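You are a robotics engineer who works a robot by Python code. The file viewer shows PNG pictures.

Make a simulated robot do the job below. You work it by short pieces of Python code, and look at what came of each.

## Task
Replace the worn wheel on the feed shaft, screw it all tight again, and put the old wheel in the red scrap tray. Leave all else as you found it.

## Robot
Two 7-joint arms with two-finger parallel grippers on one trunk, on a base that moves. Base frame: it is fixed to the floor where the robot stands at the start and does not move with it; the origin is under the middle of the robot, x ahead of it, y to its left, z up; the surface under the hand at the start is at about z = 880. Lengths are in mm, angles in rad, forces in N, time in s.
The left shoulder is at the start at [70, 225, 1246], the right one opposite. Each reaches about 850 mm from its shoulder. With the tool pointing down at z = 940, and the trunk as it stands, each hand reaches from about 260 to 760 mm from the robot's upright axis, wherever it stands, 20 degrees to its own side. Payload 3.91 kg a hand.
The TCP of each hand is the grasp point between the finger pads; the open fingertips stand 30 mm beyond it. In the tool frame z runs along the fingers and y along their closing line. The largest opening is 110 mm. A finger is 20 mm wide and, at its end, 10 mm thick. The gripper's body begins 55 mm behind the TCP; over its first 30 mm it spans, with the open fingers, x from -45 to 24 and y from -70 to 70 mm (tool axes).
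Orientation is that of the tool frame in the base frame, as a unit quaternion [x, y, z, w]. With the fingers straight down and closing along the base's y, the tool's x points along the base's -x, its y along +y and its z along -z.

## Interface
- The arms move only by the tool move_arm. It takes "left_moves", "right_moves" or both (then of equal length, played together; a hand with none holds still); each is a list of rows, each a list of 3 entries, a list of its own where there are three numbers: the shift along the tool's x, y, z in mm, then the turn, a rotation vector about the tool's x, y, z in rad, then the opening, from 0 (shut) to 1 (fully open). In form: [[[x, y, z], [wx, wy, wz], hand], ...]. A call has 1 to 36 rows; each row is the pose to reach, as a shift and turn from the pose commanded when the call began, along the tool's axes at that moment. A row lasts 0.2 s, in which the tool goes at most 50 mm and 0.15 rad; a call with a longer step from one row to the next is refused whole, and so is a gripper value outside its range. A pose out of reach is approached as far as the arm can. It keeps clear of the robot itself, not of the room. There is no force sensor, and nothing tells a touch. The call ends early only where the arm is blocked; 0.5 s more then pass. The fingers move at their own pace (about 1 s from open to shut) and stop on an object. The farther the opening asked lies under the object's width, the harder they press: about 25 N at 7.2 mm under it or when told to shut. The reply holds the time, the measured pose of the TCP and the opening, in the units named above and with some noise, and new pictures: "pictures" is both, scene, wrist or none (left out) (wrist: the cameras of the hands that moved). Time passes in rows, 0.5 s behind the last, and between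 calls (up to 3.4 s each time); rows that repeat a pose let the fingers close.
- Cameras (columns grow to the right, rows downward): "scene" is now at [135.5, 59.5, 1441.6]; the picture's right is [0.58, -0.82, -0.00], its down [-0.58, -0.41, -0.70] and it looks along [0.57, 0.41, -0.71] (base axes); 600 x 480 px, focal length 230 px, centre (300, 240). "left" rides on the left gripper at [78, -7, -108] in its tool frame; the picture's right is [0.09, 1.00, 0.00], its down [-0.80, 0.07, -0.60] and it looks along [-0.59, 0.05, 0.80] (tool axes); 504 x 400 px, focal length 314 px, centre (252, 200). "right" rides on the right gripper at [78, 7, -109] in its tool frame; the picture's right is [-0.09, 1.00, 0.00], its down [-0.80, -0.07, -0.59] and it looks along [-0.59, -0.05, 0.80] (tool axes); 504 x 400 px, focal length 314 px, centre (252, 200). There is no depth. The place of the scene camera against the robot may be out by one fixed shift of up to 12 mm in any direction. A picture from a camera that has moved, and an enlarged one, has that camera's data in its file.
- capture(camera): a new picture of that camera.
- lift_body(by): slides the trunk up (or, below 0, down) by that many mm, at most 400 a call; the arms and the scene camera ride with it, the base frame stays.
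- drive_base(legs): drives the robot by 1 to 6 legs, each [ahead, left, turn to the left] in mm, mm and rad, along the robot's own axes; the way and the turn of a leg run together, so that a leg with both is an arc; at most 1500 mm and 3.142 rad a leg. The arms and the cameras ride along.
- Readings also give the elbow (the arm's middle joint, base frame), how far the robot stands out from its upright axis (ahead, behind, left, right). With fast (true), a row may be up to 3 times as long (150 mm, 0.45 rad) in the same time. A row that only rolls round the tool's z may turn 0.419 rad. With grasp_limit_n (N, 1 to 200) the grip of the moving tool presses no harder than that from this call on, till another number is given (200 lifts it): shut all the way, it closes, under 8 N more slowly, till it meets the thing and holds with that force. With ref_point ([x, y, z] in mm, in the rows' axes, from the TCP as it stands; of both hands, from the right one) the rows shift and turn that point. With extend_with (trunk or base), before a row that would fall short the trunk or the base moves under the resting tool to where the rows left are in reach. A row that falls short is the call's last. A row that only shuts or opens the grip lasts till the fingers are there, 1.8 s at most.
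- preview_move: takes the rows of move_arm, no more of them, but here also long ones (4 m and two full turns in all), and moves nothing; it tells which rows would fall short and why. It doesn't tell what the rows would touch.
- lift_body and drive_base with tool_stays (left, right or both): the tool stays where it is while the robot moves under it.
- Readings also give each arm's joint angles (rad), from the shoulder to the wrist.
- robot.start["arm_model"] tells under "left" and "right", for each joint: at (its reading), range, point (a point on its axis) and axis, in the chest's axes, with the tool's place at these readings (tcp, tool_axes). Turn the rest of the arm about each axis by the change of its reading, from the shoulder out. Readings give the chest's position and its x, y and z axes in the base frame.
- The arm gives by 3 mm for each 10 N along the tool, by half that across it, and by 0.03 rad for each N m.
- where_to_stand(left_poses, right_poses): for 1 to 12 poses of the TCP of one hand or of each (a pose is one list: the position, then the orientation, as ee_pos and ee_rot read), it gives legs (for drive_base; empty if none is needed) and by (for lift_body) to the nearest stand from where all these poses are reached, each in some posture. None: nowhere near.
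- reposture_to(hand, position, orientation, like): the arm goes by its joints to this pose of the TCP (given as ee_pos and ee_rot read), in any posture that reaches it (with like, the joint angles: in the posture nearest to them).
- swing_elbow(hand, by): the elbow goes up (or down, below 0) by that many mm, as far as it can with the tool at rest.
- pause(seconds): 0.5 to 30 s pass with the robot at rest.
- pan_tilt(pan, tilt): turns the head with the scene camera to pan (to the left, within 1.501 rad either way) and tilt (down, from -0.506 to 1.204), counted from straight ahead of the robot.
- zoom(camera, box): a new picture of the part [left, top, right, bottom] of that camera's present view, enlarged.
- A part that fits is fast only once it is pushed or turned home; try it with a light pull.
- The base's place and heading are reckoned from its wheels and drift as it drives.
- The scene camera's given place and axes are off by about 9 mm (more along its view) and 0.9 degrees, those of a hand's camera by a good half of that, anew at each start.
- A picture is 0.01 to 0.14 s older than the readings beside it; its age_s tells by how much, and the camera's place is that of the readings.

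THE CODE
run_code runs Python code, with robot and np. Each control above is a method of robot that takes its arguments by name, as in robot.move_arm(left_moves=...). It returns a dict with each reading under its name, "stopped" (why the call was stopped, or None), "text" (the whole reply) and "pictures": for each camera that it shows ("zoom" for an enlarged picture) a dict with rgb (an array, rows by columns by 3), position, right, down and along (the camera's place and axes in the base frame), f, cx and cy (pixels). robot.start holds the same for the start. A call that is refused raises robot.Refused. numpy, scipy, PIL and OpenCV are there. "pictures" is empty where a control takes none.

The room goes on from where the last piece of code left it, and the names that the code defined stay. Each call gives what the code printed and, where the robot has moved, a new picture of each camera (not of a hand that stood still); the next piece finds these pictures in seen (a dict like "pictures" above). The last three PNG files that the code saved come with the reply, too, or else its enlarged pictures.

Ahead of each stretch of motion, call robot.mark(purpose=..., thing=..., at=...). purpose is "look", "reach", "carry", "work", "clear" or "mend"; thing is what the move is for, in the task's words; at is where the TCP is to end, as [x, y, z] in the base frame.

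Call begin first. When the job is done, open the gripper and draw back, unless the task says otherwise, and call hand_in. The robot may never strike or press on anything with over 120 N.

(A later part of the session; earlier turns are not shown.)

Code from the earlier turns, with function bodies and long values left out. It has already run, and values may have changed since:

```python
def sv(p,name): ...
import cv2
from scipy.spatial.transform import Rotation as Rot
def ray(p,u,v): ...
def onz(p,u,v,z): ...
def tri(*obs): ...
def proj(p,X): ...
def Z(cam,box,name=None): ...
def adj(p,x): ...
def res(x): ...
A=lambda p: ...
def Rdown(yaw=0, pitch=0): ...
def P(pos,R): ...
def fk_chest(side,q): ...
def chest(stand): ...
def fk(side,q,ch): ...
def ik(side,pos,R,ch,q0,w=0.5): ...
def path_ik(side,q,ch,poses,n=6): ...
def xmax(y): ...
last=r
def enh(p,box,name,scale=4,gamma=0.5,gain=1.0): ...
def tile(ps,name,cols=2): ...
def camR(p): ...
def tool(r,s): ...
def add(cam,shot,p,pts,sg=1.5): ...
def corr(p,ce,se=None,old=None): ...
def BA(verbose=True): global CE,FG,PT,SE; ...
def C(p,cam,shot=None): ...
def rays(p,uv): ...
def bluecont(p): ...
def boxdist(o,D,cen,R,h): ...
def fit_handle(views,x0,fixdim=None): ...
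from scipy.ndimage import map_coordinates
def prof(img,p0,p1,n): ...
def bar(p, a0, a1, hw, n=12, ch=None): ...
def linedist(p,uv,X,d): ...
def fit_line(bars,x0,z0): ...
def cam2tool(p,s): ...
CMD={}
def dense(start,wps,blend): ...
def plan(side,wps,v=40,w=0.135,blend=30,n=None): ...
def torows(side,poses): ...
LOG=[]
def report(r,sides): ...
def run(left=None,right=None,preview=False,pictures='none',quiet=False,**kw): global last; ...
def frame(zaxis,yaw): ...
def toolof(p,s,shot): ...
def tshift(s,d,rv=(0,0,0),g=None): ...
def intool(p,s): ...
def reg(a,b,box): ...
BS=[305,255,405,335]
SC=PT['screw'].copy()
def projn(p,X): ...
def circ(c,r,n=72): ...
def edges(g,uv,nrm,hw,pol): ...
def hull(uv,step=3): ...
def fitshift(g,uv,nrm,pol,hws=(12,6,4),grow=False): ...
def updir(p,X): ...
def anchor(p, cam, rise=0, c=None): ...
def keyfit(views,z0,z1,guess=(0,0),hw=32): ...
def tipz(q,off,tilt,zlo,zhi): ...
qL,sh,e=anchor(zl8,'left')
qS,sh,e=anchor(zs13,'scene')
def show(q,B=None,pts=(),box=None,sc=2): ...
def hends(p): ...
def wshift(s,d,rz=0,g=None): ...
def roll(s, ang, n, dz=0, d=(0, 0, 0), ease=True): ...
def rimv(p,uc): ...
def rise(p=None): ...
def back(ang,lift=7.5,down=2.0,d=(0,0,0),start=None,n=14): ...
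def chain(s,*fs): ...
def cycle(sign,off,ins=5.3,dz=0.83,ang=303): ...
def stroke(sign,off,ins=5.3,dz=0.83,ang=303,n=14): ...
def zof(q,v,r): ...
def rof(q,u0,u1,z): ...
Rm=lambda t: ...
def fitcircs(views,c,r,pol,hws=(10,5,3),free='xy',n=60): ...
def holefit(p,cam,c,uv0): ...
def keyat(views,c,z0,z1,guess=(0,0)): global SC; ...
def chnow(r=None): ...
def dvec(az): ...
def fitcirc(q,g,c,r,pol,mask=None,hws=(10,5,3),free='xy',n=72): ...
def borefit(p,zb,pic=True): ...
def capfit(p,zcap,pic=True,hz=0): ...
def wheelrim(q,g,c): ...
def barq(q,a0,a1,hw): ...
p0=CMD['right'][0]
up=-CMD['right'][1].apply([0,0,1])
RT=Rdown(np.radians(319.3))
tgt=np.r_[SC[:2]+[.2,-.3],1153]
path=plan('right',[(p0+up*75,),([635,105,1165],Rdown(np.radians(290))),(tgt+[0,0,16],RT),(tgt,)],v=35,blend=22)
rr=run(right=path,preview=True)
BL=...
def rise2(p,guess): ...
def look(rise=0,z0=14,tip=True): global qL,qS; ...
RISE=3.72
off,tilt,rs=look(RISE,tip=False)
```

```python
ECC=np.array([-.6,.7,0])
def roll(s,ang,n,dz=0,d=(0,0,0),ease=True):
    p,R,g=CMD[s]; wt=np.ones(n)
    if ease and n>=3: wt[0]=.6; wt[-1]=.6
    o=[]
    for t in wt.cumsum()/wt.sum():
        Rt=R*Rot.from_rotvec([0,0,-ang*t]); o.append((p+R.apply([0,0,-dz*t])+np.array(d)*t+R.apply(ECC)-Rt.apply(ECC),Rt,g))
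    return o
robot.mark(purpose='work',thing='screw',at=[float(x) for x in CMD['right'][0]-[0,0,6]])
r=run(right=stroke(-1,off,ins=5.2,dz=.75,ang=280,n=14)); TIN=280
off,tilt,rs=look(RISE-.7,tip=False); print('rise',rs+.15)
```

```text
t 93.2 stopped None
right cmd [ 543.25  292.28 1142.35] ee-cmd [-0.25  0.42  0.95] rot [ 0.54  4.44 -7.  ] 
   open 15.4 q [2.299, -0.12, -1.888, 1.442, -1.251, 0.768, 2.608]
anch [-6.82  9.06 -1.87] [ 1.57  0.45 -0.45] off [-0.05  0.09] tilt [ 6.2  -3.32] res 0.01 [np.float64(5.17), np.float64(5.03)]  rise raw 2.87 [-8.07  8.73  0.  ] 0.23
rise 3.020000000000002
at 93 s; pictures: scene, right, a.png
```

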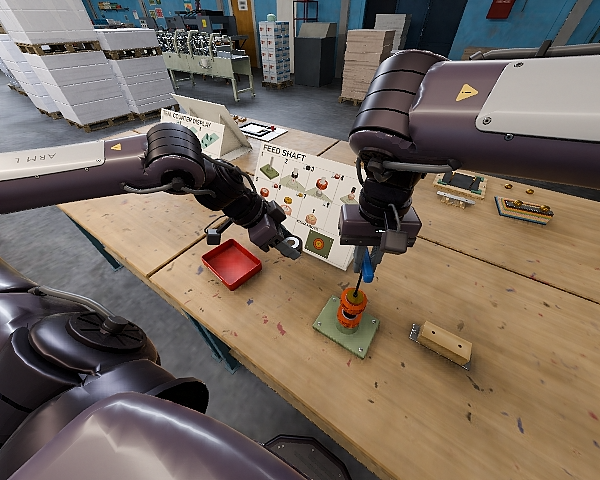

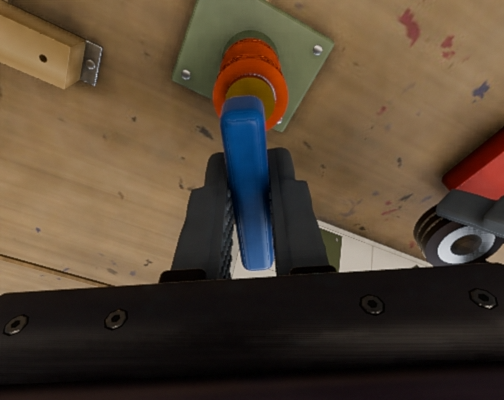

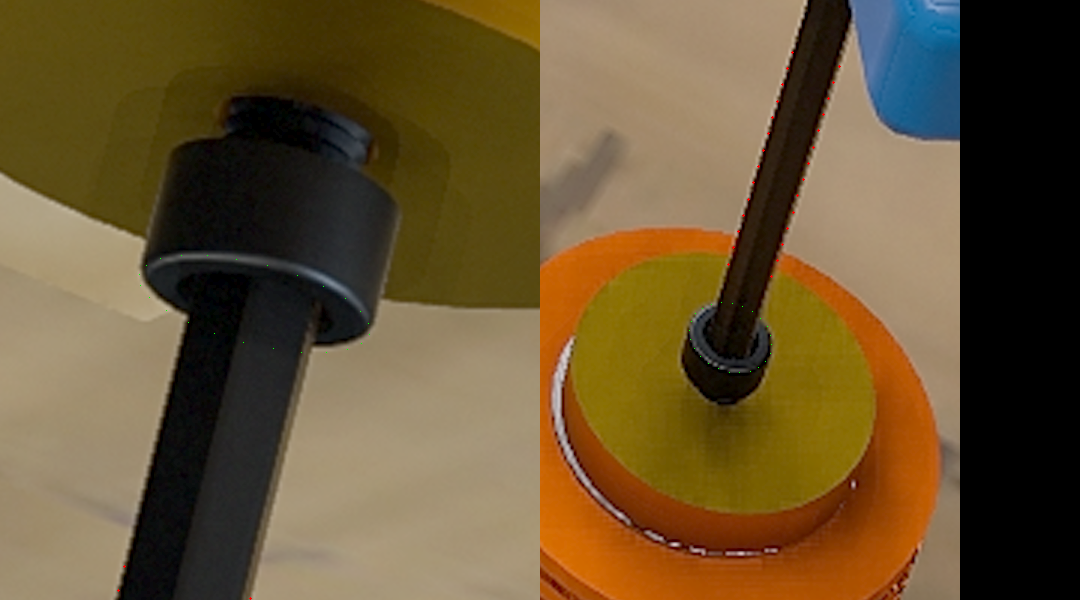

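```python
RISE=3.02
r=run(right=back(np.radians(303),lift=7.3))
off,tilt,rs=look(RISE,tip=False); RISE=rs+.15; print('rise',RISE)
if np.linalg.norm(off)<1.3 and not r['stopped']:
    r=run(right=cycle(-1,off)); TIN+=300
    off,tilt,rs=look(RISE-.82,tip=False); RISE=rs+.15; print('rise',RISE,TIN)
```

```text
t 96.8 stopped None
right cmd [ 542.49  292.72 1147.65] ee-cmd [-0.09  0.28  0.25] rot [-3.95  0.62 -6.26] 
   open 15.4 q [2.604, -0.208, -2.218, 1.564, -0.597, 1.0, -2.3]
anch [-4.19  7.48 -1.76] [ 0.9   0.5  -0.57] off [ 0.05 -0.15] tilt [ 0.03 -1.32] res 0.01 [np.float64(5.25), np.float64(4.93)]  rise raw 2.85 [-5.48  7.8   0.  ] 0.22
rise 3.0000000000000013
t 103.7 stopped None
right cmd [ 542.49  292.72 1146.82] ee-cmd [0.01 0.08 0.68] rot [-2.59 -3.64 -4.28] 
   open 15.4 q [2.597, -0.204, -2.213, 1.566, -0.609, 0.995, -2.311]
anch [-4.78  7.6  -1.94] [ 0.7   0.68 -0.55] off [ 0.21 -0.22] tilt [-0.73 -1.68] res 0.01 [np.float64(5.25), np.float64(4.95)]  rise raw 2.01 [-6.04  7.65  0.  ] 0.2
rise 2.160000000000003 580
at 104 s; pictures: scene, right, a.png
```

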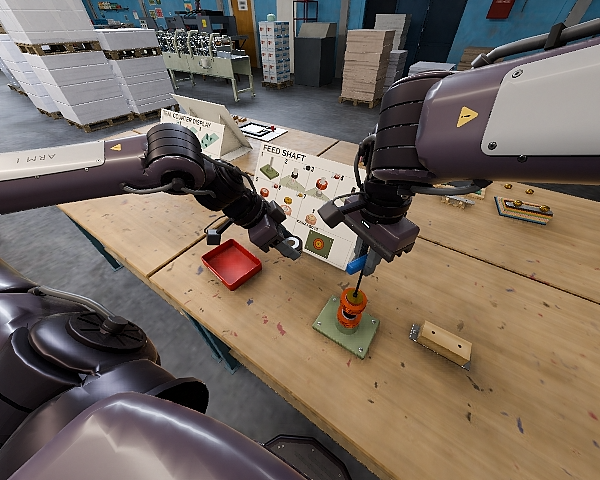

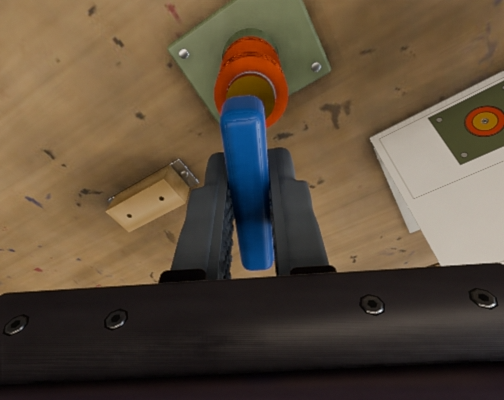

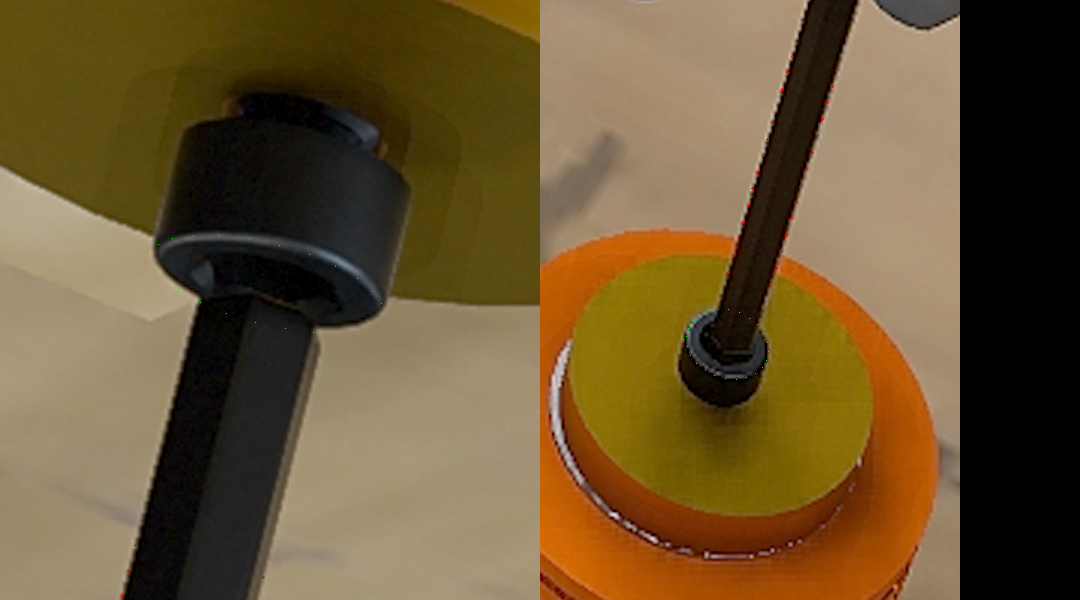

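```python
for i in range(2):
    r=run(right=cycle(-1,off,ins=5.5,dz=.93 if i==0 else .83)); TIN+=300
    if r['stopped']: break
    prev=RISE; off,tilt,rs=look(RISE-.83,tip=False); RISE=rs+.15; print('rise',RISE,TIN)
    if abs(prev-RISE-.83)>.2 or np.linalg.norm(off)>1.2: break
```

```text
t 110.6 stopped None
right cmd [ 542.34  292.87 1145.89] ee-cmd [-0.34  0.23 -1.09] rot [-2.28 -1.67 -6.26] 
   open 15.4 q [2.604, -0.211, -2.222, 1.566, -0.586, 0.998, -2.293]
anch [-2.1   1.45 -1.9 ] [ 1.2   0.56 -0.48] off [0.09 0.52] tilt [-0.34 -2.31] res 0.01 [np.float64(5.24), np.float64(4.93)]  rise raw 1.16 [-4.72  7.38  0.  ] 0.22
rise 1.310000000000004 880
t 117.5 stopped None
right cmd [ 542.28  292.51 1145.06] ee-cmd [ 1.32  0.59 -1.16] rot [-1.98  0.31 -4.28] 
   open 15.4 q [2.58, -0.197, -2.197, 1.56, -0.649, 0.984, -2.334]
anch [-4.17  4.47 -1.77] [ 0.83  1.03 -0.5 ] off [ 0.23 -0.29] tilt [ 3.73 -3.96] res 0.01 [np.float64(5.25), np.float64(4.93)]  rise raw 0.33 [-6.1   7.34  0.  ] 0.21
rise 0.4800000000000054 1180
at 118 s; pictures: scene, a.png
```

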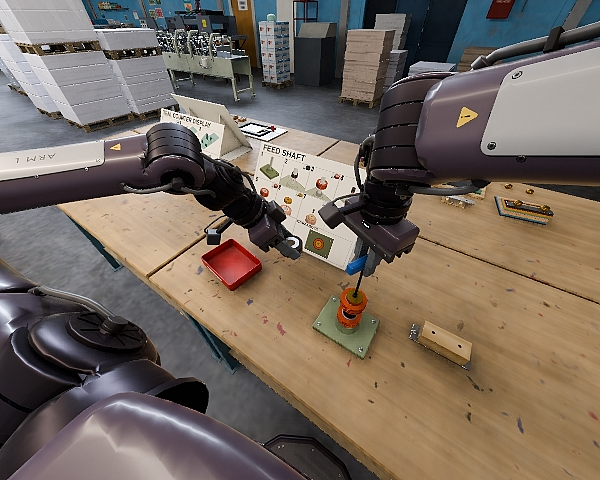

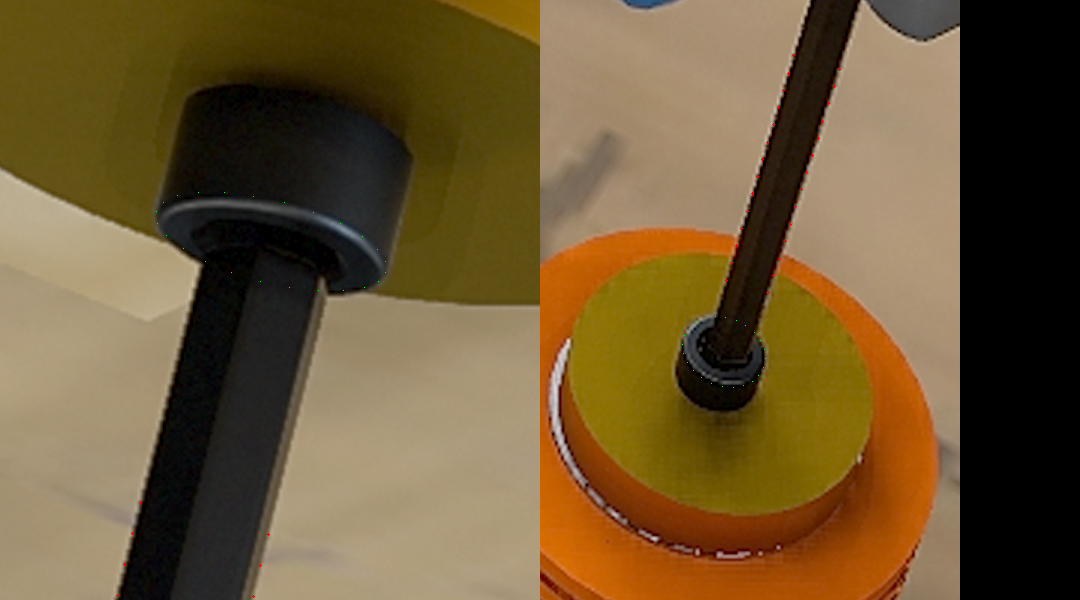

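```python
def gauge():
    p=Z('right',[130,85,370,275]); h=hends(p); t,R=cam2tool(p,'right'); Re=tool(last,'right')[1]
    lag=[(x*CMD['right'][1].inv()).as_rotvec()[2]*1000 for x in(R,Re)]
    a_=Z('left',BL); rs,sh,e=rise2(a_,0); 
    print('lag mrad',np.round(lag,1),'open',last['right_opening'],'handle',h,'rise %.2f'%(rs+.15)); return p,a_
g0=gauge()
r=run(right=stroke(-1,off,ins=5.4,dz=.48,ang=175,n=9),pictures='wrist'); FIN=175
g1=gauge(); tile([g1[0],g1[1]],'a.png')
```

```text
lag mrad [-6.8 -4.3] open 15.4 handle [-5.62  4.86  1.25 -0.27  0.62  0.13] rise 0.47
t 120.1 stopped None
right cmd [ 543.65  293.75 1139.18] ee-cmd [ 2.05 -0.45  1.32] rot [-1.99  0.22  3.21] | cam [0.24 0.83 0.39] [-4.17 -1.71  1.94] 
   open 15.4 q [2.302, -0.134, -1.904, 1.435, -1.237, 0.773, 0.368]
lag mrad [1.9 3.2] open 15.4 handle [-6.23  5.12  1.27 -1.52  1.13  0.37] rise -0.03
at 120 s; pictures: scene, right, a.png
```

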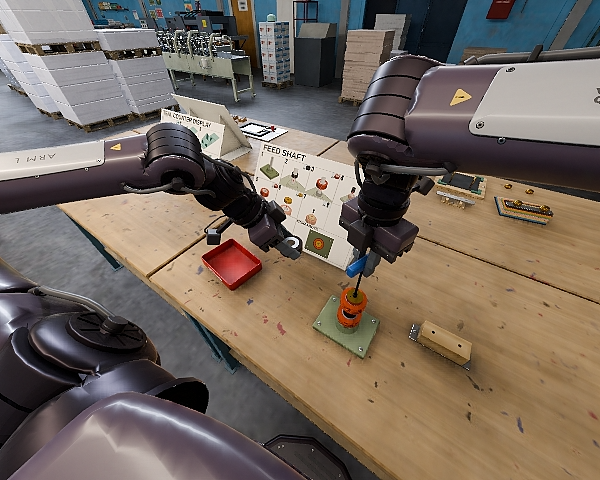

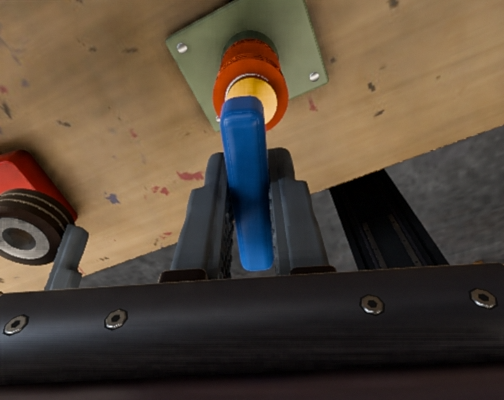

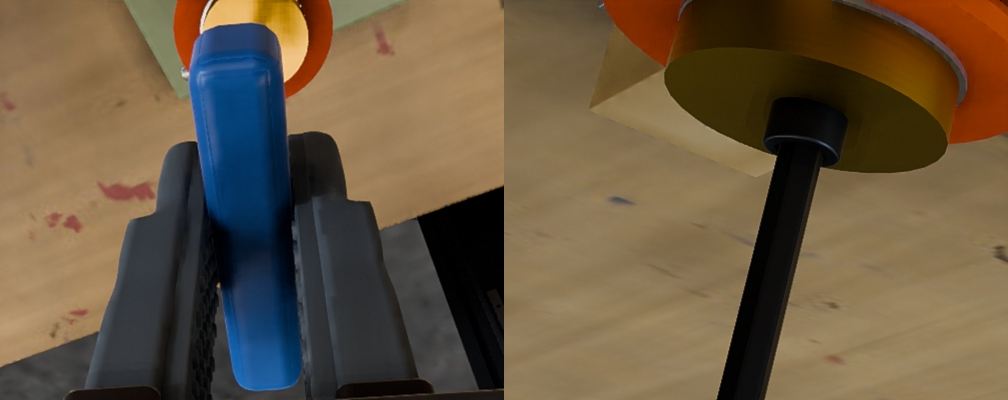

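```python
r=run(right=roll('right',-np.radians(15),3,dz=-.03),pictures='wrist'); FIN+=15
g2=gauge(); tile([g2[0],g2[1]],'a.png')
```

```text
t 121.0 stopped None
right cmd [ 543.77  293.54 1139.15] ee-cmd [2.33 0.16 1.35] rot [-6.3  -0.51 -3.11] | cam [ 0.29  2.3  -0.09] [-5.72  0.06 -1.69] 
   open 15.4 q [2.313, -0.141, -1.916, 1.433, -1.225, 0.787, 0.641]
lag mrad [-1.7 -3.1] open 15.4 handle [-6.23  5.13  1.47 -1.73  1.01  0.75] rise -0.11
at 121 s; pictures: scene, right, a.png
```

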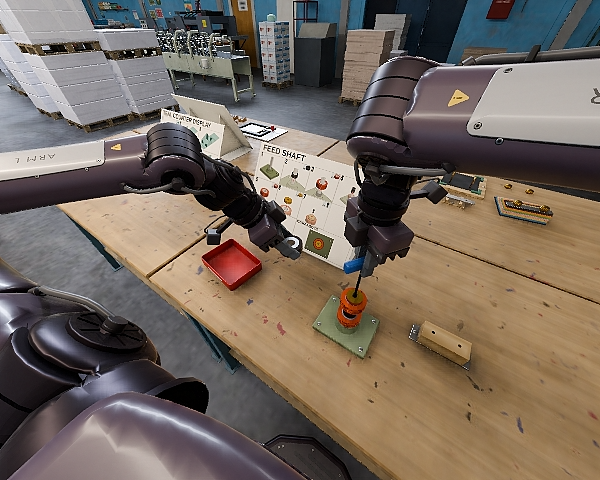

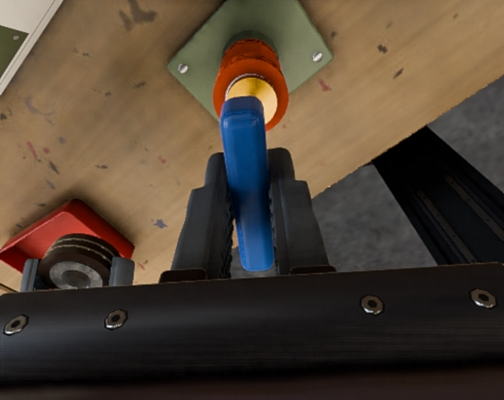

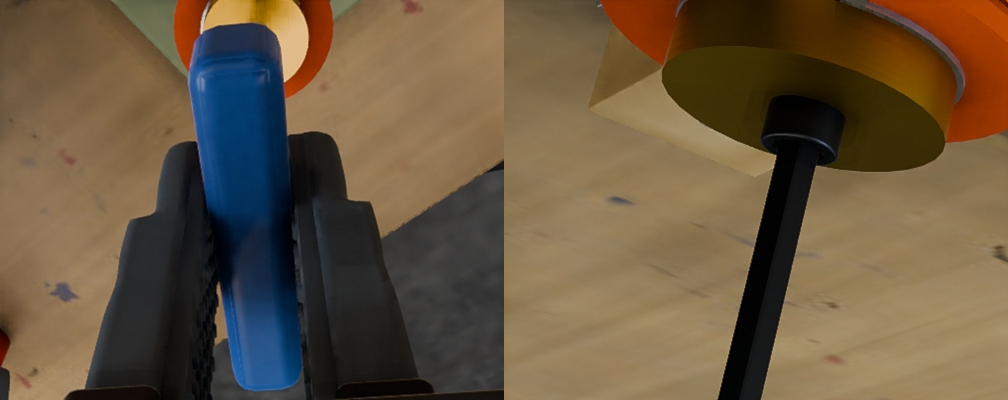

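```python
r=run(right=roll('right',-np.radians(20),3,dz=-.05),pictures='wrist'); FIN+=20
g3=gauge(); tile([g3[0],g3[1]],'a.png')
```

```text
t 122.0 stopped None
right cmd [ 543.83  293.23 1139.1 ] ee-cmd [1.47 1.37 0.4 ] rot [-2.85  3.45 -3.52] | cam [1.35 0.34 1.55] [ 0.15  0.96 -3.23] 
   open 15.4 q [2.306, -0.133, -1.906, 1.435, -1.234, 0.78, 0.986]
lag mrad [-3.2 -3.5] open 15.4 handle [-5.77  4.87  1.51 -1.53  0.75  0.48] rise -0.15
at 122 s; pictures: scene, right, a.png
```

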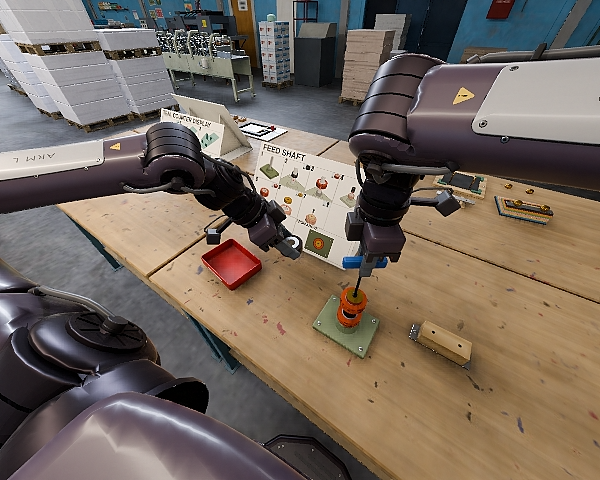

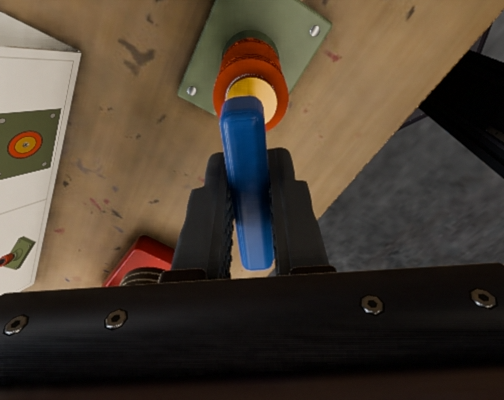

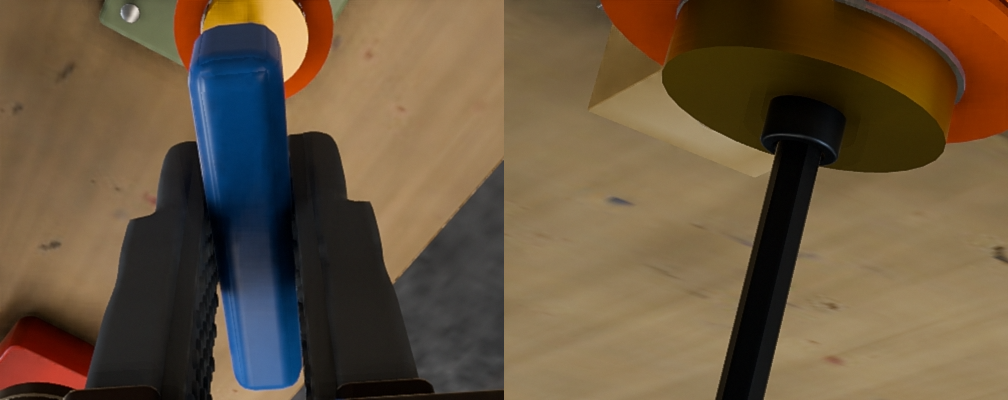

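```python
r=run(right=roll('right',-np.radians(25),3,dz=-.05),pictures='wrist'); FIN+=25
g4=gauge(); tile([g4[0],g4[1]],'a.png')
```

```text
t 123.1 stopped None
right cmd [ 543.76  292.84 1139.05] ee-cmd [-0.16  0.26  1.35] rot [-3.56 -4.83 -0.94] | cam [-0.24  2.03  0.77] [-3.67 -6.24 -0.66] 
   open 15.4 q [2.323, -0.134, -1.922, 1.45, -1.206, 0.787, 1.442]
lag mrad [-0.7 -0.9] open 15.4 handle [-5.62  5.39  1.25 -1.26  1.25  0.37] rise -0.25
at 123 s; pictures: scene, right, a.png
```

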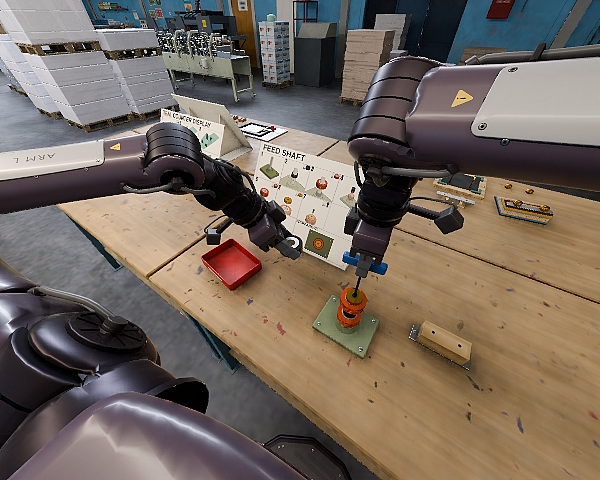

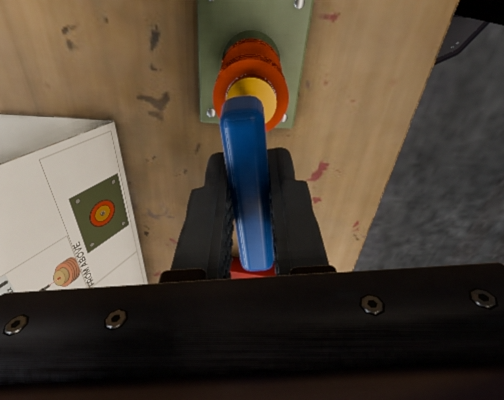

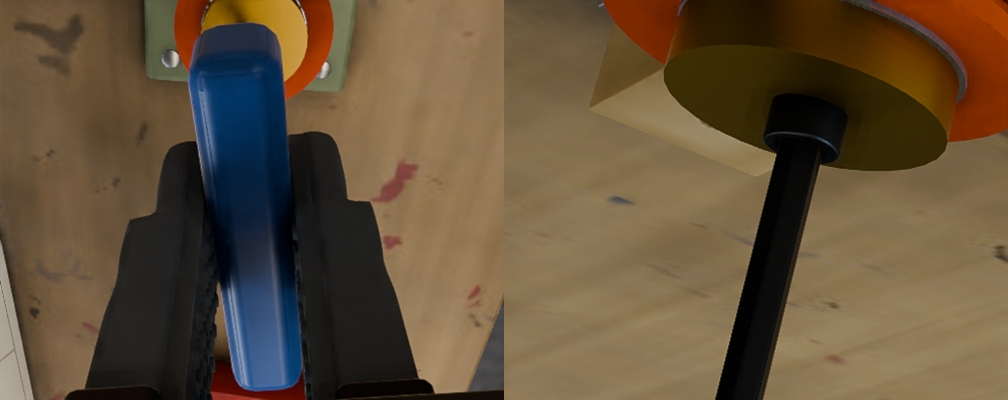

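```python
r=run(right=roll('right',-np.radians(25),3,dz=-.05),pictures='wrist'); FIN+=25
g5=gauge(); tile([g5[0],g5[1]],'a.png')
```

```text
t 124.0 stopped None
right cmd [ 543.52  292.51 1139.  ] ee-cmd [0.38 0.29 1.4 ] rot [-4.14  1.7   2.76] | cam [0.31 1.06 0.96] [-2.21 -1.81  3.3 ] 
   open 15.4 q [2.297, -0.127, -1.892, 1.438, -1.251, 0.764, 1.847]
lag mrad [3.3 2.8] open 15.4 handle [-5.62  5.13  1.25 -0.98  0.63  0.35] rise -0.27
at 124 s; pictures: scene, right, a.png
```

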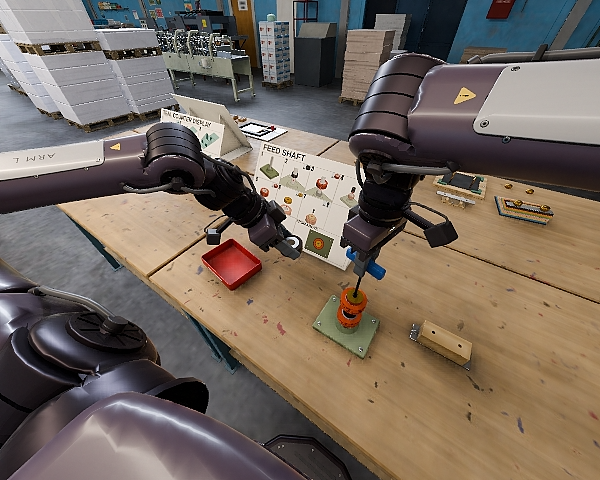

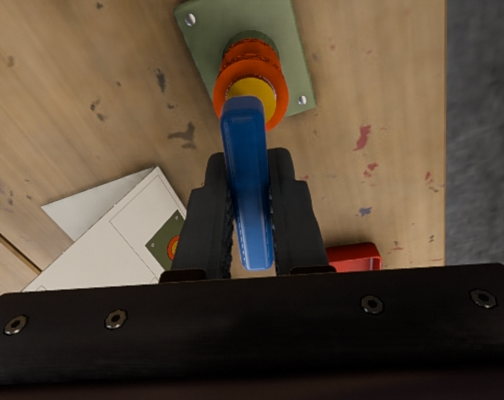

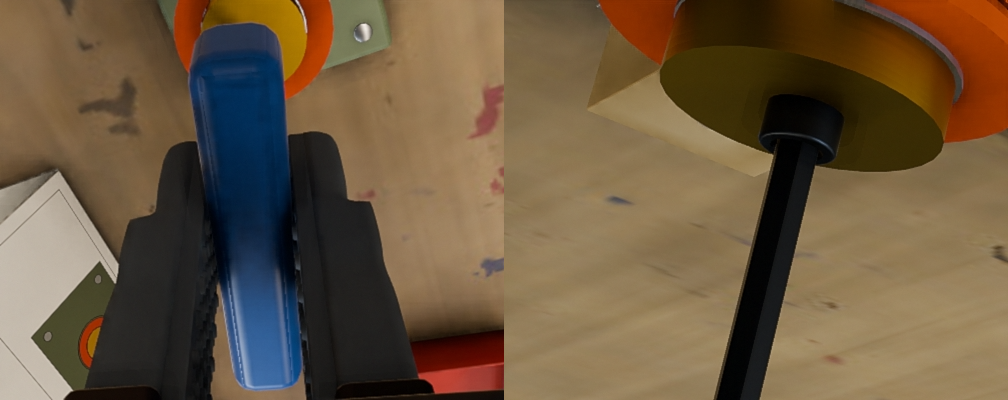

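```python
r=run(right=roll('right',-np.radians(20),3,dz=-.03),pictures='wrist'); FIN+=20
g6=gauge(); tile([g6[0],g6[1]],'a.png')
```

```text
t 125.0 stopped None
right cmd [ 543.25  292.34 1138.97] ee-cmd [0.05 0.26 1.33] rot [-0.68 -2.75 -0.67] | cam [-0.35  1.54  0.57] [-2.86 -3.05 -0.26] 
   open 15.4 q [2.306, -0.129, -1.908, 1.447, -1.225, 0.771, 2.217]
lag mrad [-0.3 -0.7] open 15.4 handle [-5.51  5.51  1.27 -0.76  1.12  0.12] rise -0.27
at 125 s; pictures: scene, right, a.png
```

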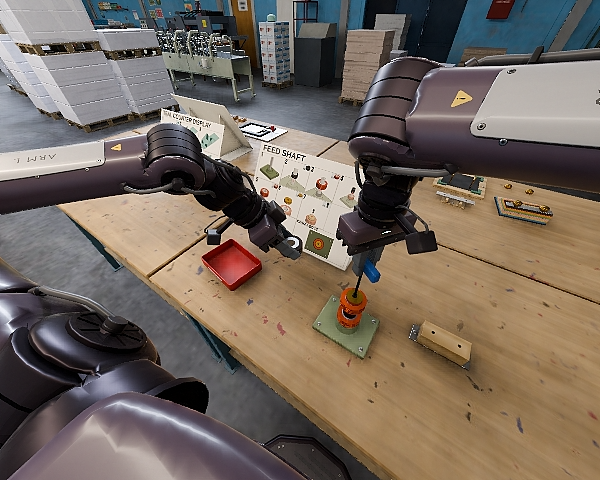

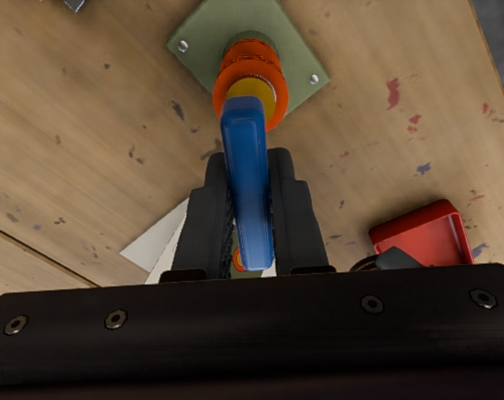

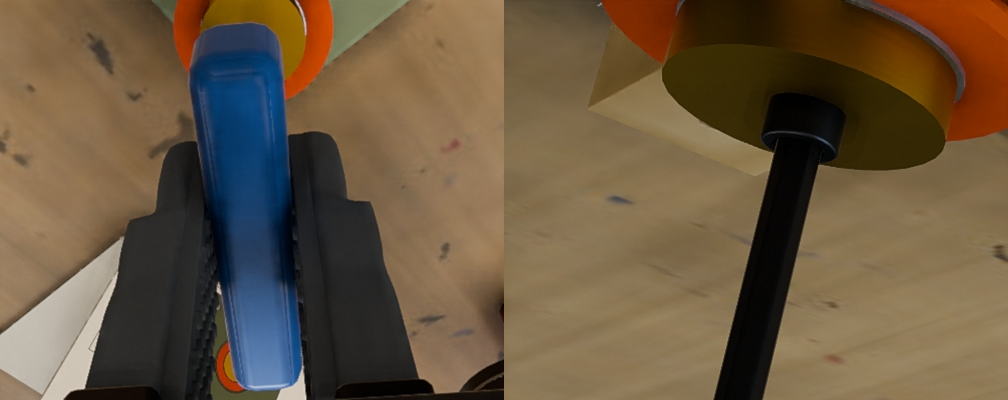

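```python
r=run(right=roll('right',-np.radians(22),3,dz=-.02),pictures='wrist'); FIN+=22
g7=gauge(); tile([g7[0],g7[1]],'a.png')
```

```text
t 125.8 stopped None
right cmd [ 542.91  292.28 1138.95] ee-cmd [0.39 0.62 1.35] rot [-5.63 -2.07  3.4 ] | cam [1.3  1.07 0.92] [-4.14 -0.85  4.42] 
   open 15.4 q [2.297, -0.129, -1.897, 1.44, -1.244, 0.766, 2.585]
lag mrad [4.4 3.4] open 15.4 handle [-5.62  4.76  1.27 -0.52 -0.5  -0.12] rise -0.27
at 126 s; pictures: scene, right, a.png
```

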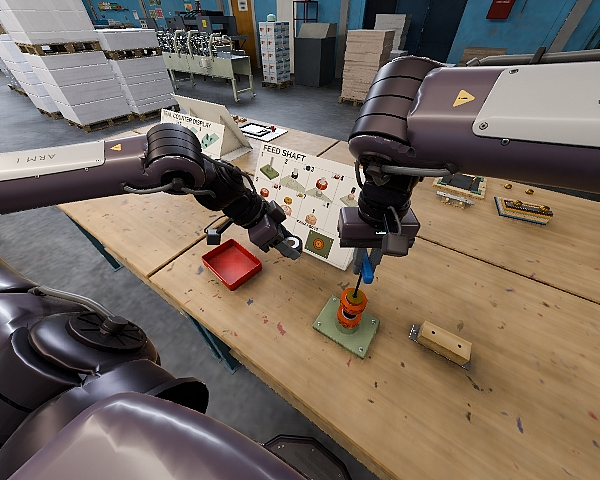

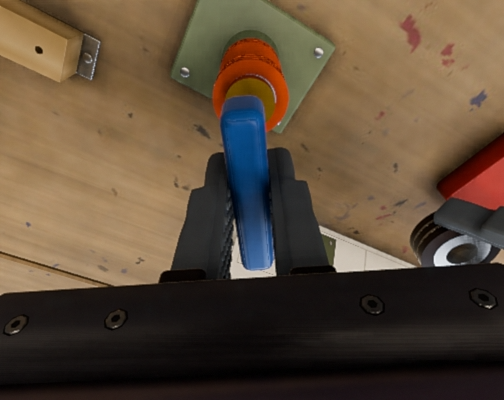

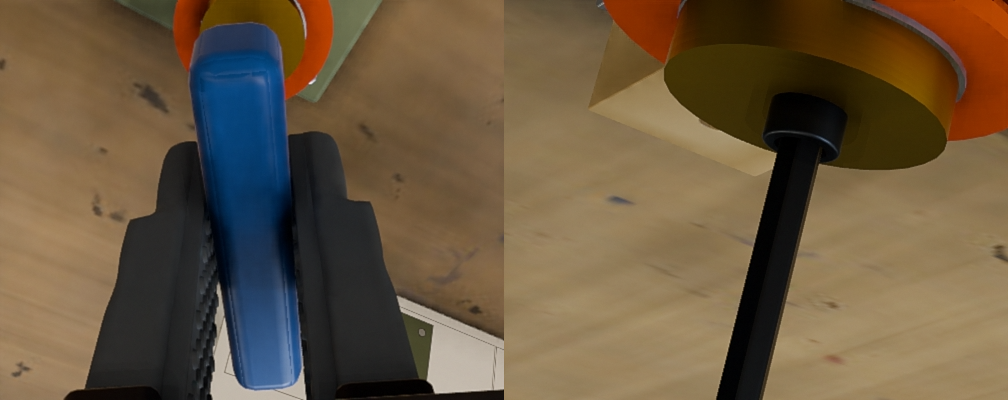

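```python
path=roll('right',-np.radians(15),3,dz=0); rr=run(right=path,preview=True)
if 'every row is in reach' in rr['text']:
    r=run(right=path,pictures='wrist'); FIN+=15
    g8=gauge(); tile([g8[0],g8[1]],'a.png')
```

```text
3 rows: every row is in reach
t 126.8 stopped None
right cmd [ 542.67  292.31 1138.95] ee-cmd [0.83 0.39 0.65] rot [-3.9  -0.88  1.84] | cam [ 0.35  0.73 -0.08] [-4.08  0.23  2.44] 
   open 15.4 q [2.257, -0.124, -1.852, 1.422, -1.312, 0.723, 2.815]
lag mrad [2.4 1.8] open 15.4 handle [-5.62  4.75  1.26 -0.73  0.24 -0.12] rise -0.25
at 127 s; pictures: scene, right, a.png
```

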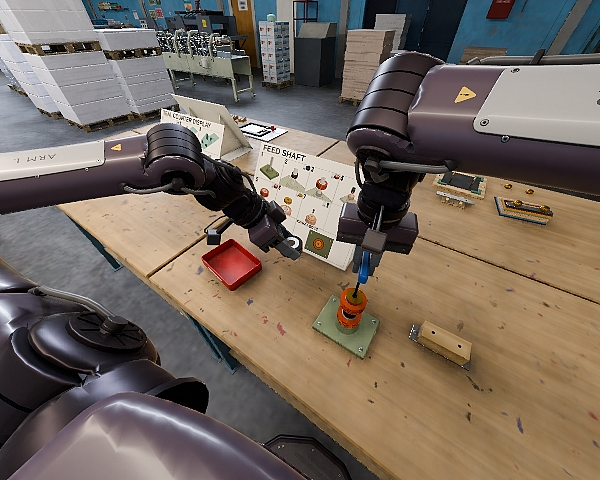

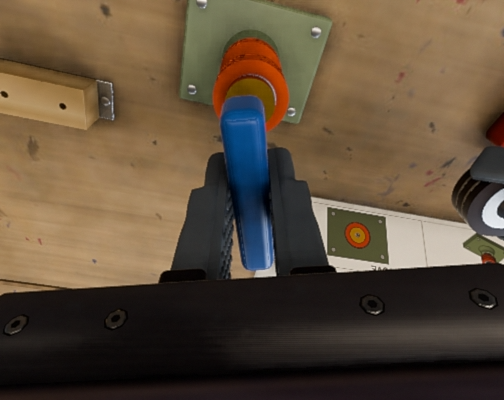

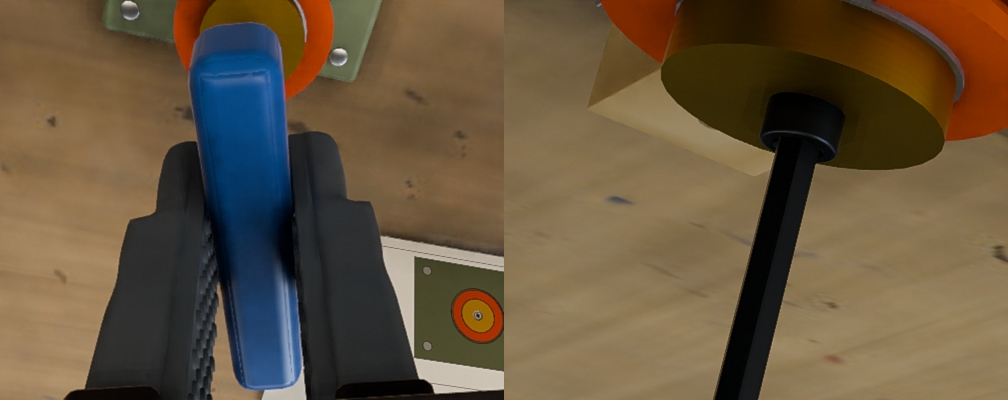

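```python
def feat(p):
    q=C(p,'left'); g=p['rgb'].astype(float); u,k_=updir(q,SC); o=[]
    rs,sh,e=rise2(p,0); q['cx']+=sh[0]; q['cy']+=sh[1]
    # wheel's far rim on the right and hub's near rim, against the cap's top
    uv,n=hull(projn(q,circ(np.r_[SC[:2],1010.6],27.8)),2); k=((n@u)>.5)&(uv[:,0]>452)&(uv[:,0]<495)
    e1,_=edges(g[...,0]-g[...,1],uv[k],n[k],9,-1); 
    uv,n=hull(projn(q,circ(np.r_[SC[:2],1011.2],18.4)),2); k=((n@u)<-.6)&(uv[:,1]>10)&(uv[:,0]>300)
    e2,_=edges(g[...,0]-g[...,2],uv[k],n[k],9,1)
    return round(rs,2),round(np.median(e1)/k_,2),round(-np.median(e2)/k_,2),sh[:2]
for f_,g_ in zip((0,175,190,210,235,260,280,302,317),(g0,g1,g2,g3,g4,g5,g6,g7,g8)): print(f_,feat(g_[1]))
for rr_,cm in LOG:
    if 'right' in cm and cm['right'][0][2]>1130 and cm['right'][0][2]<1160:
        R=tool(rr_,'right')[1]; m=cm['right'][1].apply([-1,0,0]); print(rr_['t'],round(np.degrees(np.arctan2(m[1],m[0]))%360),round((R*cm['right'][1].inv()).as_rotvec()[2]*1000,1),rr_['right_opening'],end=' | ')
zfull=Z('left',[30,40,170,175]); zfull2=Z('scene',[305,265,395,345]); tile([zfull,zfull2],'a.png')
```

```text
0 (np.float64(0.32), np.float64(0.06), np.float64(-0.79), array([-6.09,  7.34]))
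175 (np.float64(-0.18), np.float64(0.06), np.float64(-0.79), array([-0.69,  0.11]))
190 (np.float64(-0.26), np.float64(0.07), np.float64(-0.79), array([ 0.93, -0.97]))
210 (np.float64(-0.3), np.float64(0.04), np.float64(-0.82), array([-2.19, -0.18]))
235 (np.float64(-0.4), np.float64(0.04), np.float64(-0.83), array([ 0.15, -1.12]))
260 (np.float64(-0.42), np.float64(0.07), np.float64(-0.91), array([-7.32,  1.93]))
280 (np.float64(-0.42), np.float64(0.08), np.float64(-0.83), array([-0.27,  0.22]))
302 (np.float64(-0.42), np.float64(0.07), np.float64(-0.75), array([ 3.42, -0.18]))
317 (np.float64(-0.4), np.float64(0.11), np.float64(-0.79), array([1.24, 0.83]))
11.4 38 0.5 15.0 | 12.2 38 0.5 15.0 | 12.8 38 2.4 15.0 | 13.4 38 0.5 15.0 | 15.0 98 3.5 15.0 | 17.7 338 4.9 15.0 | 21.6 35 -2.2 15.0 | 28.6 35 -4.1 15.0 | 35.6 35 -2.2 15.0 | 42.4 35 -0.3 15.0 | 46.2 338 4.9 15.0 | 47.0 338 3.0 15.0 | 88.8 319 -2.7 15.4 | 89.6 319 -2.7 15.4 | 93.2 39 -7.0 15.4 | 96.8 342 -6.3 15.4 | 103.7 342 -4.3 15.4 | 110.6 342 -6.3 15.4 | 117.5 342 -4.3 15.4 | 120.1 167 3.2 15.4 | 121.0 152 -3.1 15.4 | 122.0 132 -3.5 15.4 | 123.1 107 -0.9 15.4 | 124.0 82 2.8 15.4 | 125.0 62 -0.7 15.4 | 125.8 40 3.4 15.4 | 126.8 25 1.8 15.4 |
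at 127 s; pictures: a.png
```

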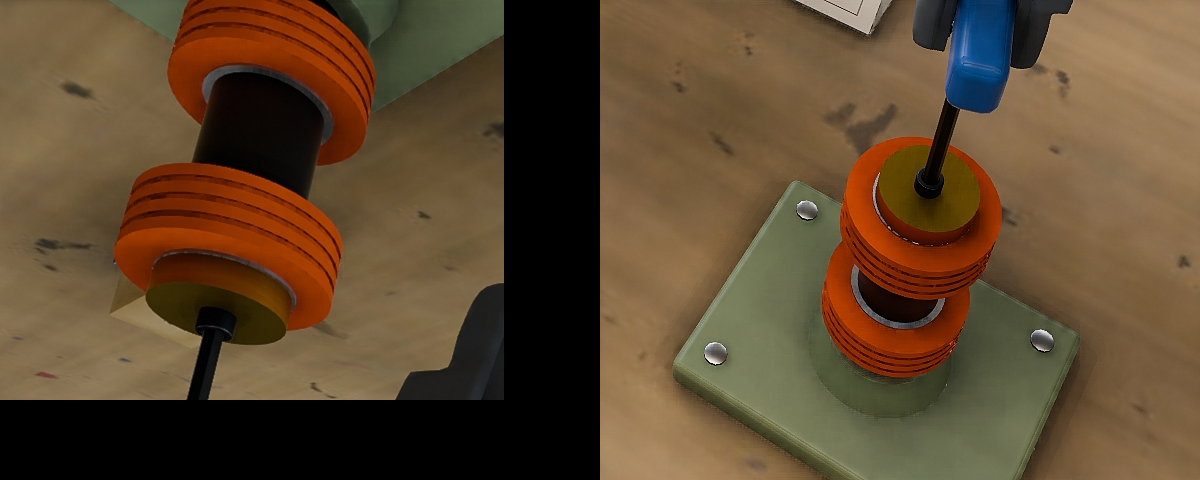

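```python
def ripple(p,z,r_,chan,sel,pol=0):
    q=C(p,'left'); g=p['rgb'].astype(float); rs,sh,e=rise2(p,0); q['cx']+=sh[0]; q['cy']+=sh[1]
    n_=720; a=np.linspace(0,2*np.pi,n_,endpoint=False); uv=projn(q,circ(np.r_[SC[:2],z],r_,n_)); uv2=projn(q,circ(np.r_[SC[:2],z],r_+1,n_))
    t=np.roll(uv,-1,0)-np.roll(uv,1,0); t/=np.linalg.norm(t,axis=1)[:,None]; nn=np.c_[t[:,1],-t[:,0]]
    if ((uv-uv.mean(0))*nn).sum()<0: nn=-nn
    k=sel(np.degrees(a),uv); e,st=edges(chan(g),uv[k],nn[k],5,pol); sc=((uv2-uv)*nn).sum(1)[k]
    return a[k],e/sc
def spec(a,e,ns):
    Bm=np.c_[np.ones_like(a),np.cos(a),np.sin(a),np.cos(2*a),np.sin(2*a),np.cos(3*a),np.sin(3*a)]; e=e-Bm@np.linalg.lstsq(Bm,e,rcond=None)[0]; e=np.clip(e,-.2,.2)
    return [(n,round(2*abs((e*np.exp(-1j*n*a)).mean()),3),round(np.degrees(-np.angle((e*np.exp(-1j*n*a)).mean())/n),1)) for n in ns]
for f_,g_ in zip((0,175,190,210,235,260,280,302,317),(g0,g1,g2,g3,g4,g5,g6,g7,g8)):
    a,e=ripple(g_[1],1020.7,17.8,lambda g:g[...,2]+.3*g[...,0],lambda d,uv:((d>215)&(d<272))|((d>327)|(d<15)))
    print(f_,[tuple(float(v) for v in x) for x in spec(a,e,(24,28,32,36,40,48))])
```

```text
0 [(24.0, 0.005, 4.2), (28.0, 0.015, -3.1), (32.0, 0.03, -5.3), (36.0, 0.011, 3.0), (40.0, 0.004, -2.3), (48.0, 0.002, 2.3)]
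175 [(24.0, 0.009, 2.3), (28.0, 0.018, -3.6), (32.0, 0.03, -5.6), (36.0, 0.006, 3.5), (40.0, 0.013, -4.1), (48.0, 0.007, 1.6)]
190 [(24.0, 0.013, 3.8), (28.0, 0.007, -3.0), (32.0, 0.025, 5.5), (36.0, 0.014, 2.2), (40.0, 0.003, -1.0), (48.0, 0.006, 2.5)]
210 [(24.0, 0.012, 6.4), (28.0, 0.01, -6.4), (32.0, 0.024, 4.9), (36.0, 0.012, 1.8), (40.0, 0.002, -2.8), (48.0, 0.005, 2.8)]
235 [(24.0, 0.009, 3.9), (28.0, 0.013, -4.3), (32.0, 0.033, 5.3), (36.0, 0.014, 2.5), (40.0, 0.004, -3.6), (48.0, 0.006, 0.4)]
260 [(24.0, 0.009, 4.3), (28.0, 0.01, -2.4), (32.0, 0.021, -5.1), (36.0, 0.01, 2.4), (40.0, 0.006, 0.3), (48.0, 0.003, 2.1)]
280 [(24.0, 0.008, 6.1), (28.0, 0.015, -5.8), (32.0, 0.025, 4.4), (36.0, 0.01, 1.4), (40.0, 0.004, 2.5), (48.0, 0.006, -0.2)]
302 [(24.0, 0.037, 3.8), (28.0, 0.012, 3.9), (32.0, 0.018, 4.4), (36.0, 0.012, 1.1), (40.0, 0.017, -3.9), (48.0, 0.013, 2.1)]
317 [(24.0, 0.018, 5.6), (28.0, 0.024, 6.4), (32.0, 0.038, 4.4), (36.0, 0.021, 2.4), (40.0, 0.009, 2.3), (48.0, 0.014, 0.2)]
at 127 s; pictures: none, as the robot has not moved
```

```python
r=run(right=roll('right',0,2,dz=8.5),pictures='wrist')
m=CMD['right'][1].apply([-1,0,0]); print('yaw',np.degrees(np.arctan2(m[1],m[0])))
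g9=gauge(); zs29=Z('scene',[333,279,373,311])
a_=enh(g9[1],[245,85,355,195],'a.png',5,0.5,2); b_=enh(zs29,[255,175,395,315],'a.png',4,0.5,2); tile([a_,b_],'a.png')
```

```text
t 127.6 stopped None
right cmd [ 542.67  292.31 1147.45] ee-cmd [ 1.23  0.49 -7.65] rot [-4.34  1.08  2.28] | cam [ 0.81  1.28 -6.55] [-8.64  2.3   3.01] 
   open 15.4 q [2.279, -0.122, -1.868, 1.436, -1.286, 0.745, 2.831]
yaw 25.300000000000036
lag mrad [3.  2.3] open 15.4 handle [-5.62  4.88  1.47 -0.73  0.13 -0.12] rise -0.27
at 128 s; pictures: scene, a.png
```

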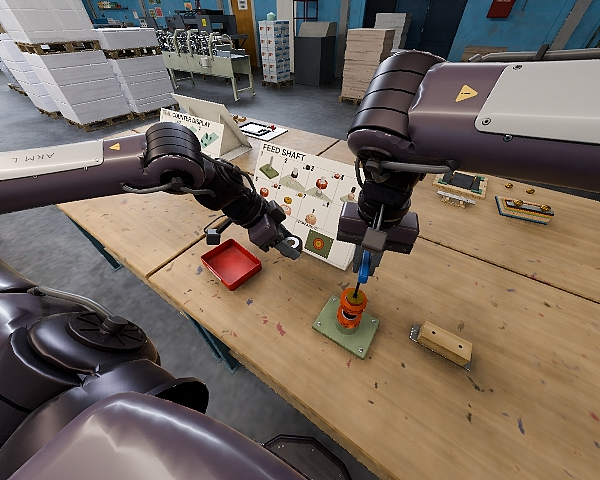

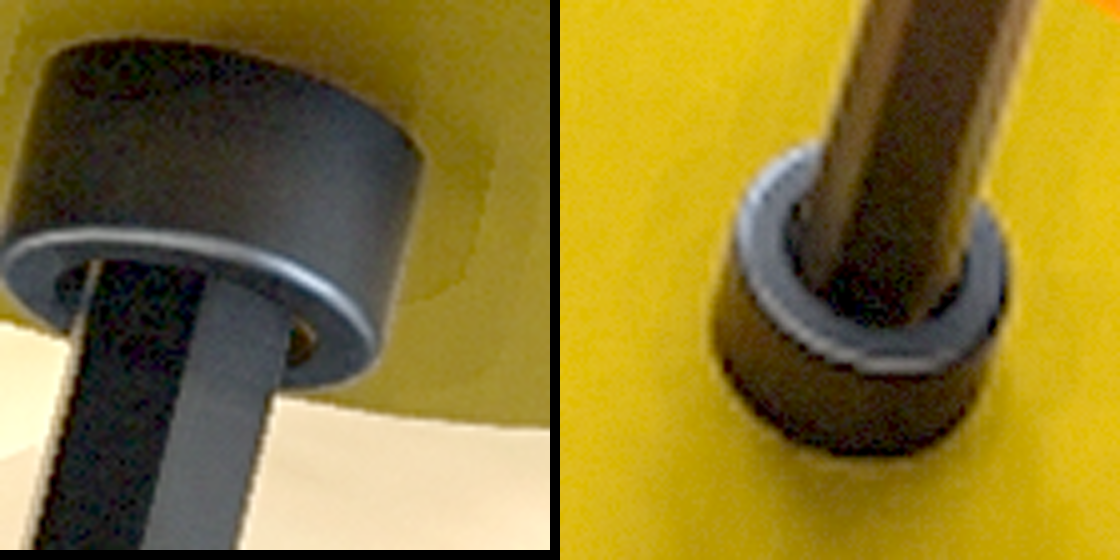

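```python
path=chain('right',lambda:roll('right',np.radians(1.5),1,dz=-5.5),lambda:roll('right',np.radians(1.5),1,dz=0),lambda:roll('right',0,2,dz=5.0))
robot.mark(purpose='mend',thing='hex key bound in the screw',at=[float(x) for x in path[-1][0]])
r=run(right=path,pictures='wrist')
g9=gauge(); zs29=Z('scene',[333,279,373,311])
a_=enh(g9[1],[245,85,355,195],'a.png',5,0.5,2); b_=enh(zs29,[255,175,395,315],'a.png',4,0.5,2); tile([a_,b_],'a.png')
```

```text
t 128.6 stopped None
right cmd [ 542.71  292.3  1146.95] ee-cmd [ 0.89  0.8  -0.35] rot [-4.86  2.9  -1.06] | cam [1.   0.7  0.62] [-3.1  -0.91 -3.83] 
   open 15.4 q [2.293, -0.126, -1.871, 1.424, -1.286, 0.763, 2.775]
lag mrad [-3.8 -1.1] open 15.4 handle [-5.52  4.63  1.49 -0.5   0.24 -0.12] rise -0.23
at 129 s; pictures: scene, right, a.png
```

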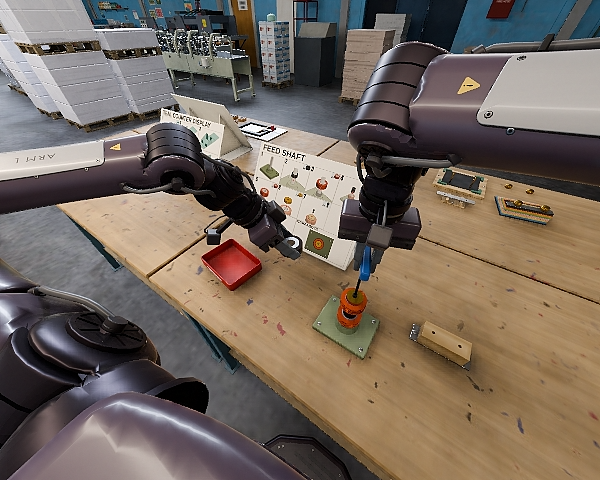

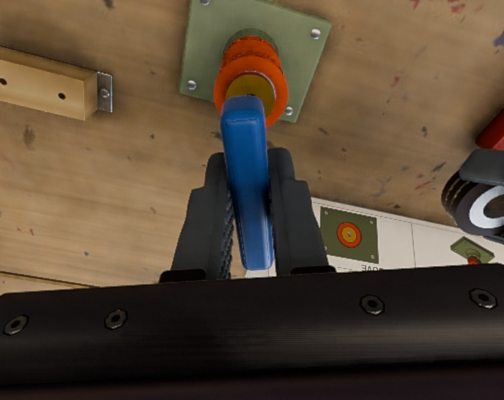

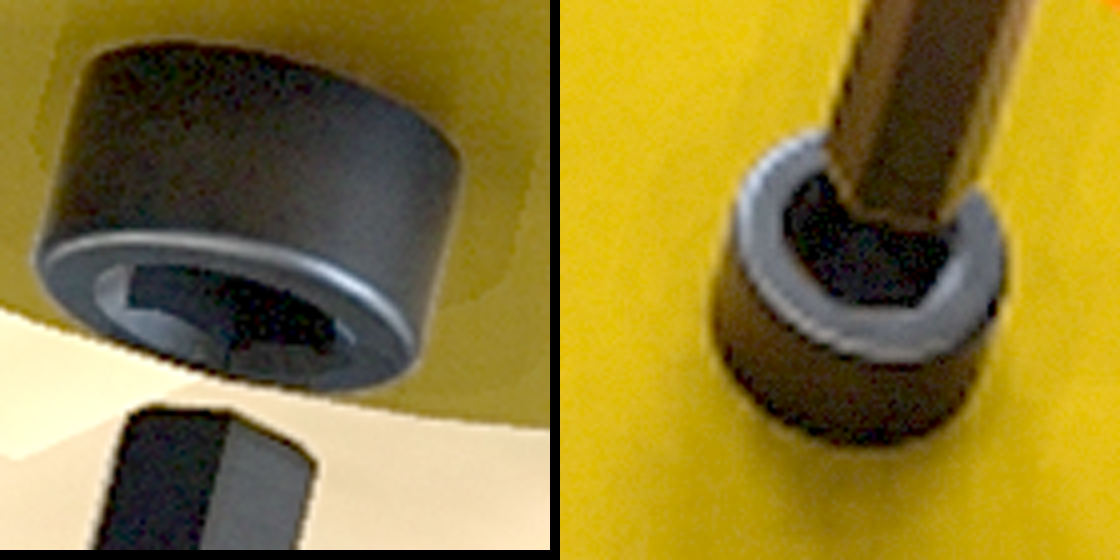

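```python
q=C(g9[1],'left'); g=g9[1]['rgb'].astype(float); zt=SC[2]
c_=onz(q,245+226/5,85+316/5,zt)
H=np.array([onz(q,245+u/5,85+v/5,zt-.5) for u,v in[(127,308),(230,335),(333,345)]]); d=H-c_; v=SC-q['position']; azv=np.arctan2(v[1],v[0]); lat=d@np.array([-np.sin(azv),np.cos(azv),0])
print(np.degrees(np.arctan2(d[:,1],d[:,0])),np.linalg.norm(d[:,:2],axis=1),'by lateral',np.degrees(azv+np.arcsin(np.clip(lat/2.97,-1,1))))
q2=C(zs29,'scene'); c2_=onz(q2,255+309/4,175+240/4,zt); H=np.array([onz(q2,255+u/4,175+v/4,zt-.2) for u,v in[(272,300),(352,305),(222,235)]]); d=H-c2_; print(np.degrees(np.arctan2(d[:,1],d[:,0])))
```

```text
[-104.02  -54.08    6.16] [3.39 2.43 3.  ] by lateral [-112.75  -54.98    7.57]
[-173.85 -114.    125.6 ]
at 129 s; pictures: none, as the robot has not moved
```

```python
ims=[]
for g_ in (g2,g3,g4,g5,g6,g7,g8,g9):
    p=g_[1]; q=C(p,'left'); rs,sh,e=rise2(p,0); c=proj(q,SC)+sh[:2]; u,v=int(c[0]),int(c[1])
    im=p['rgb'][v-28:v+28,u-46:u+46].astype(float)/255; im=np.clip(im*3,0,1)**.6
    ims.append(cv2.resize((im*255).astype(np.uint8),None,fx=5,fy=5,interpolation=cv2.INTER_CUBIC))
tile(ims,'a.png',2); Z('left',BL)
```

```text
at 129 s; pictures: a.png
```

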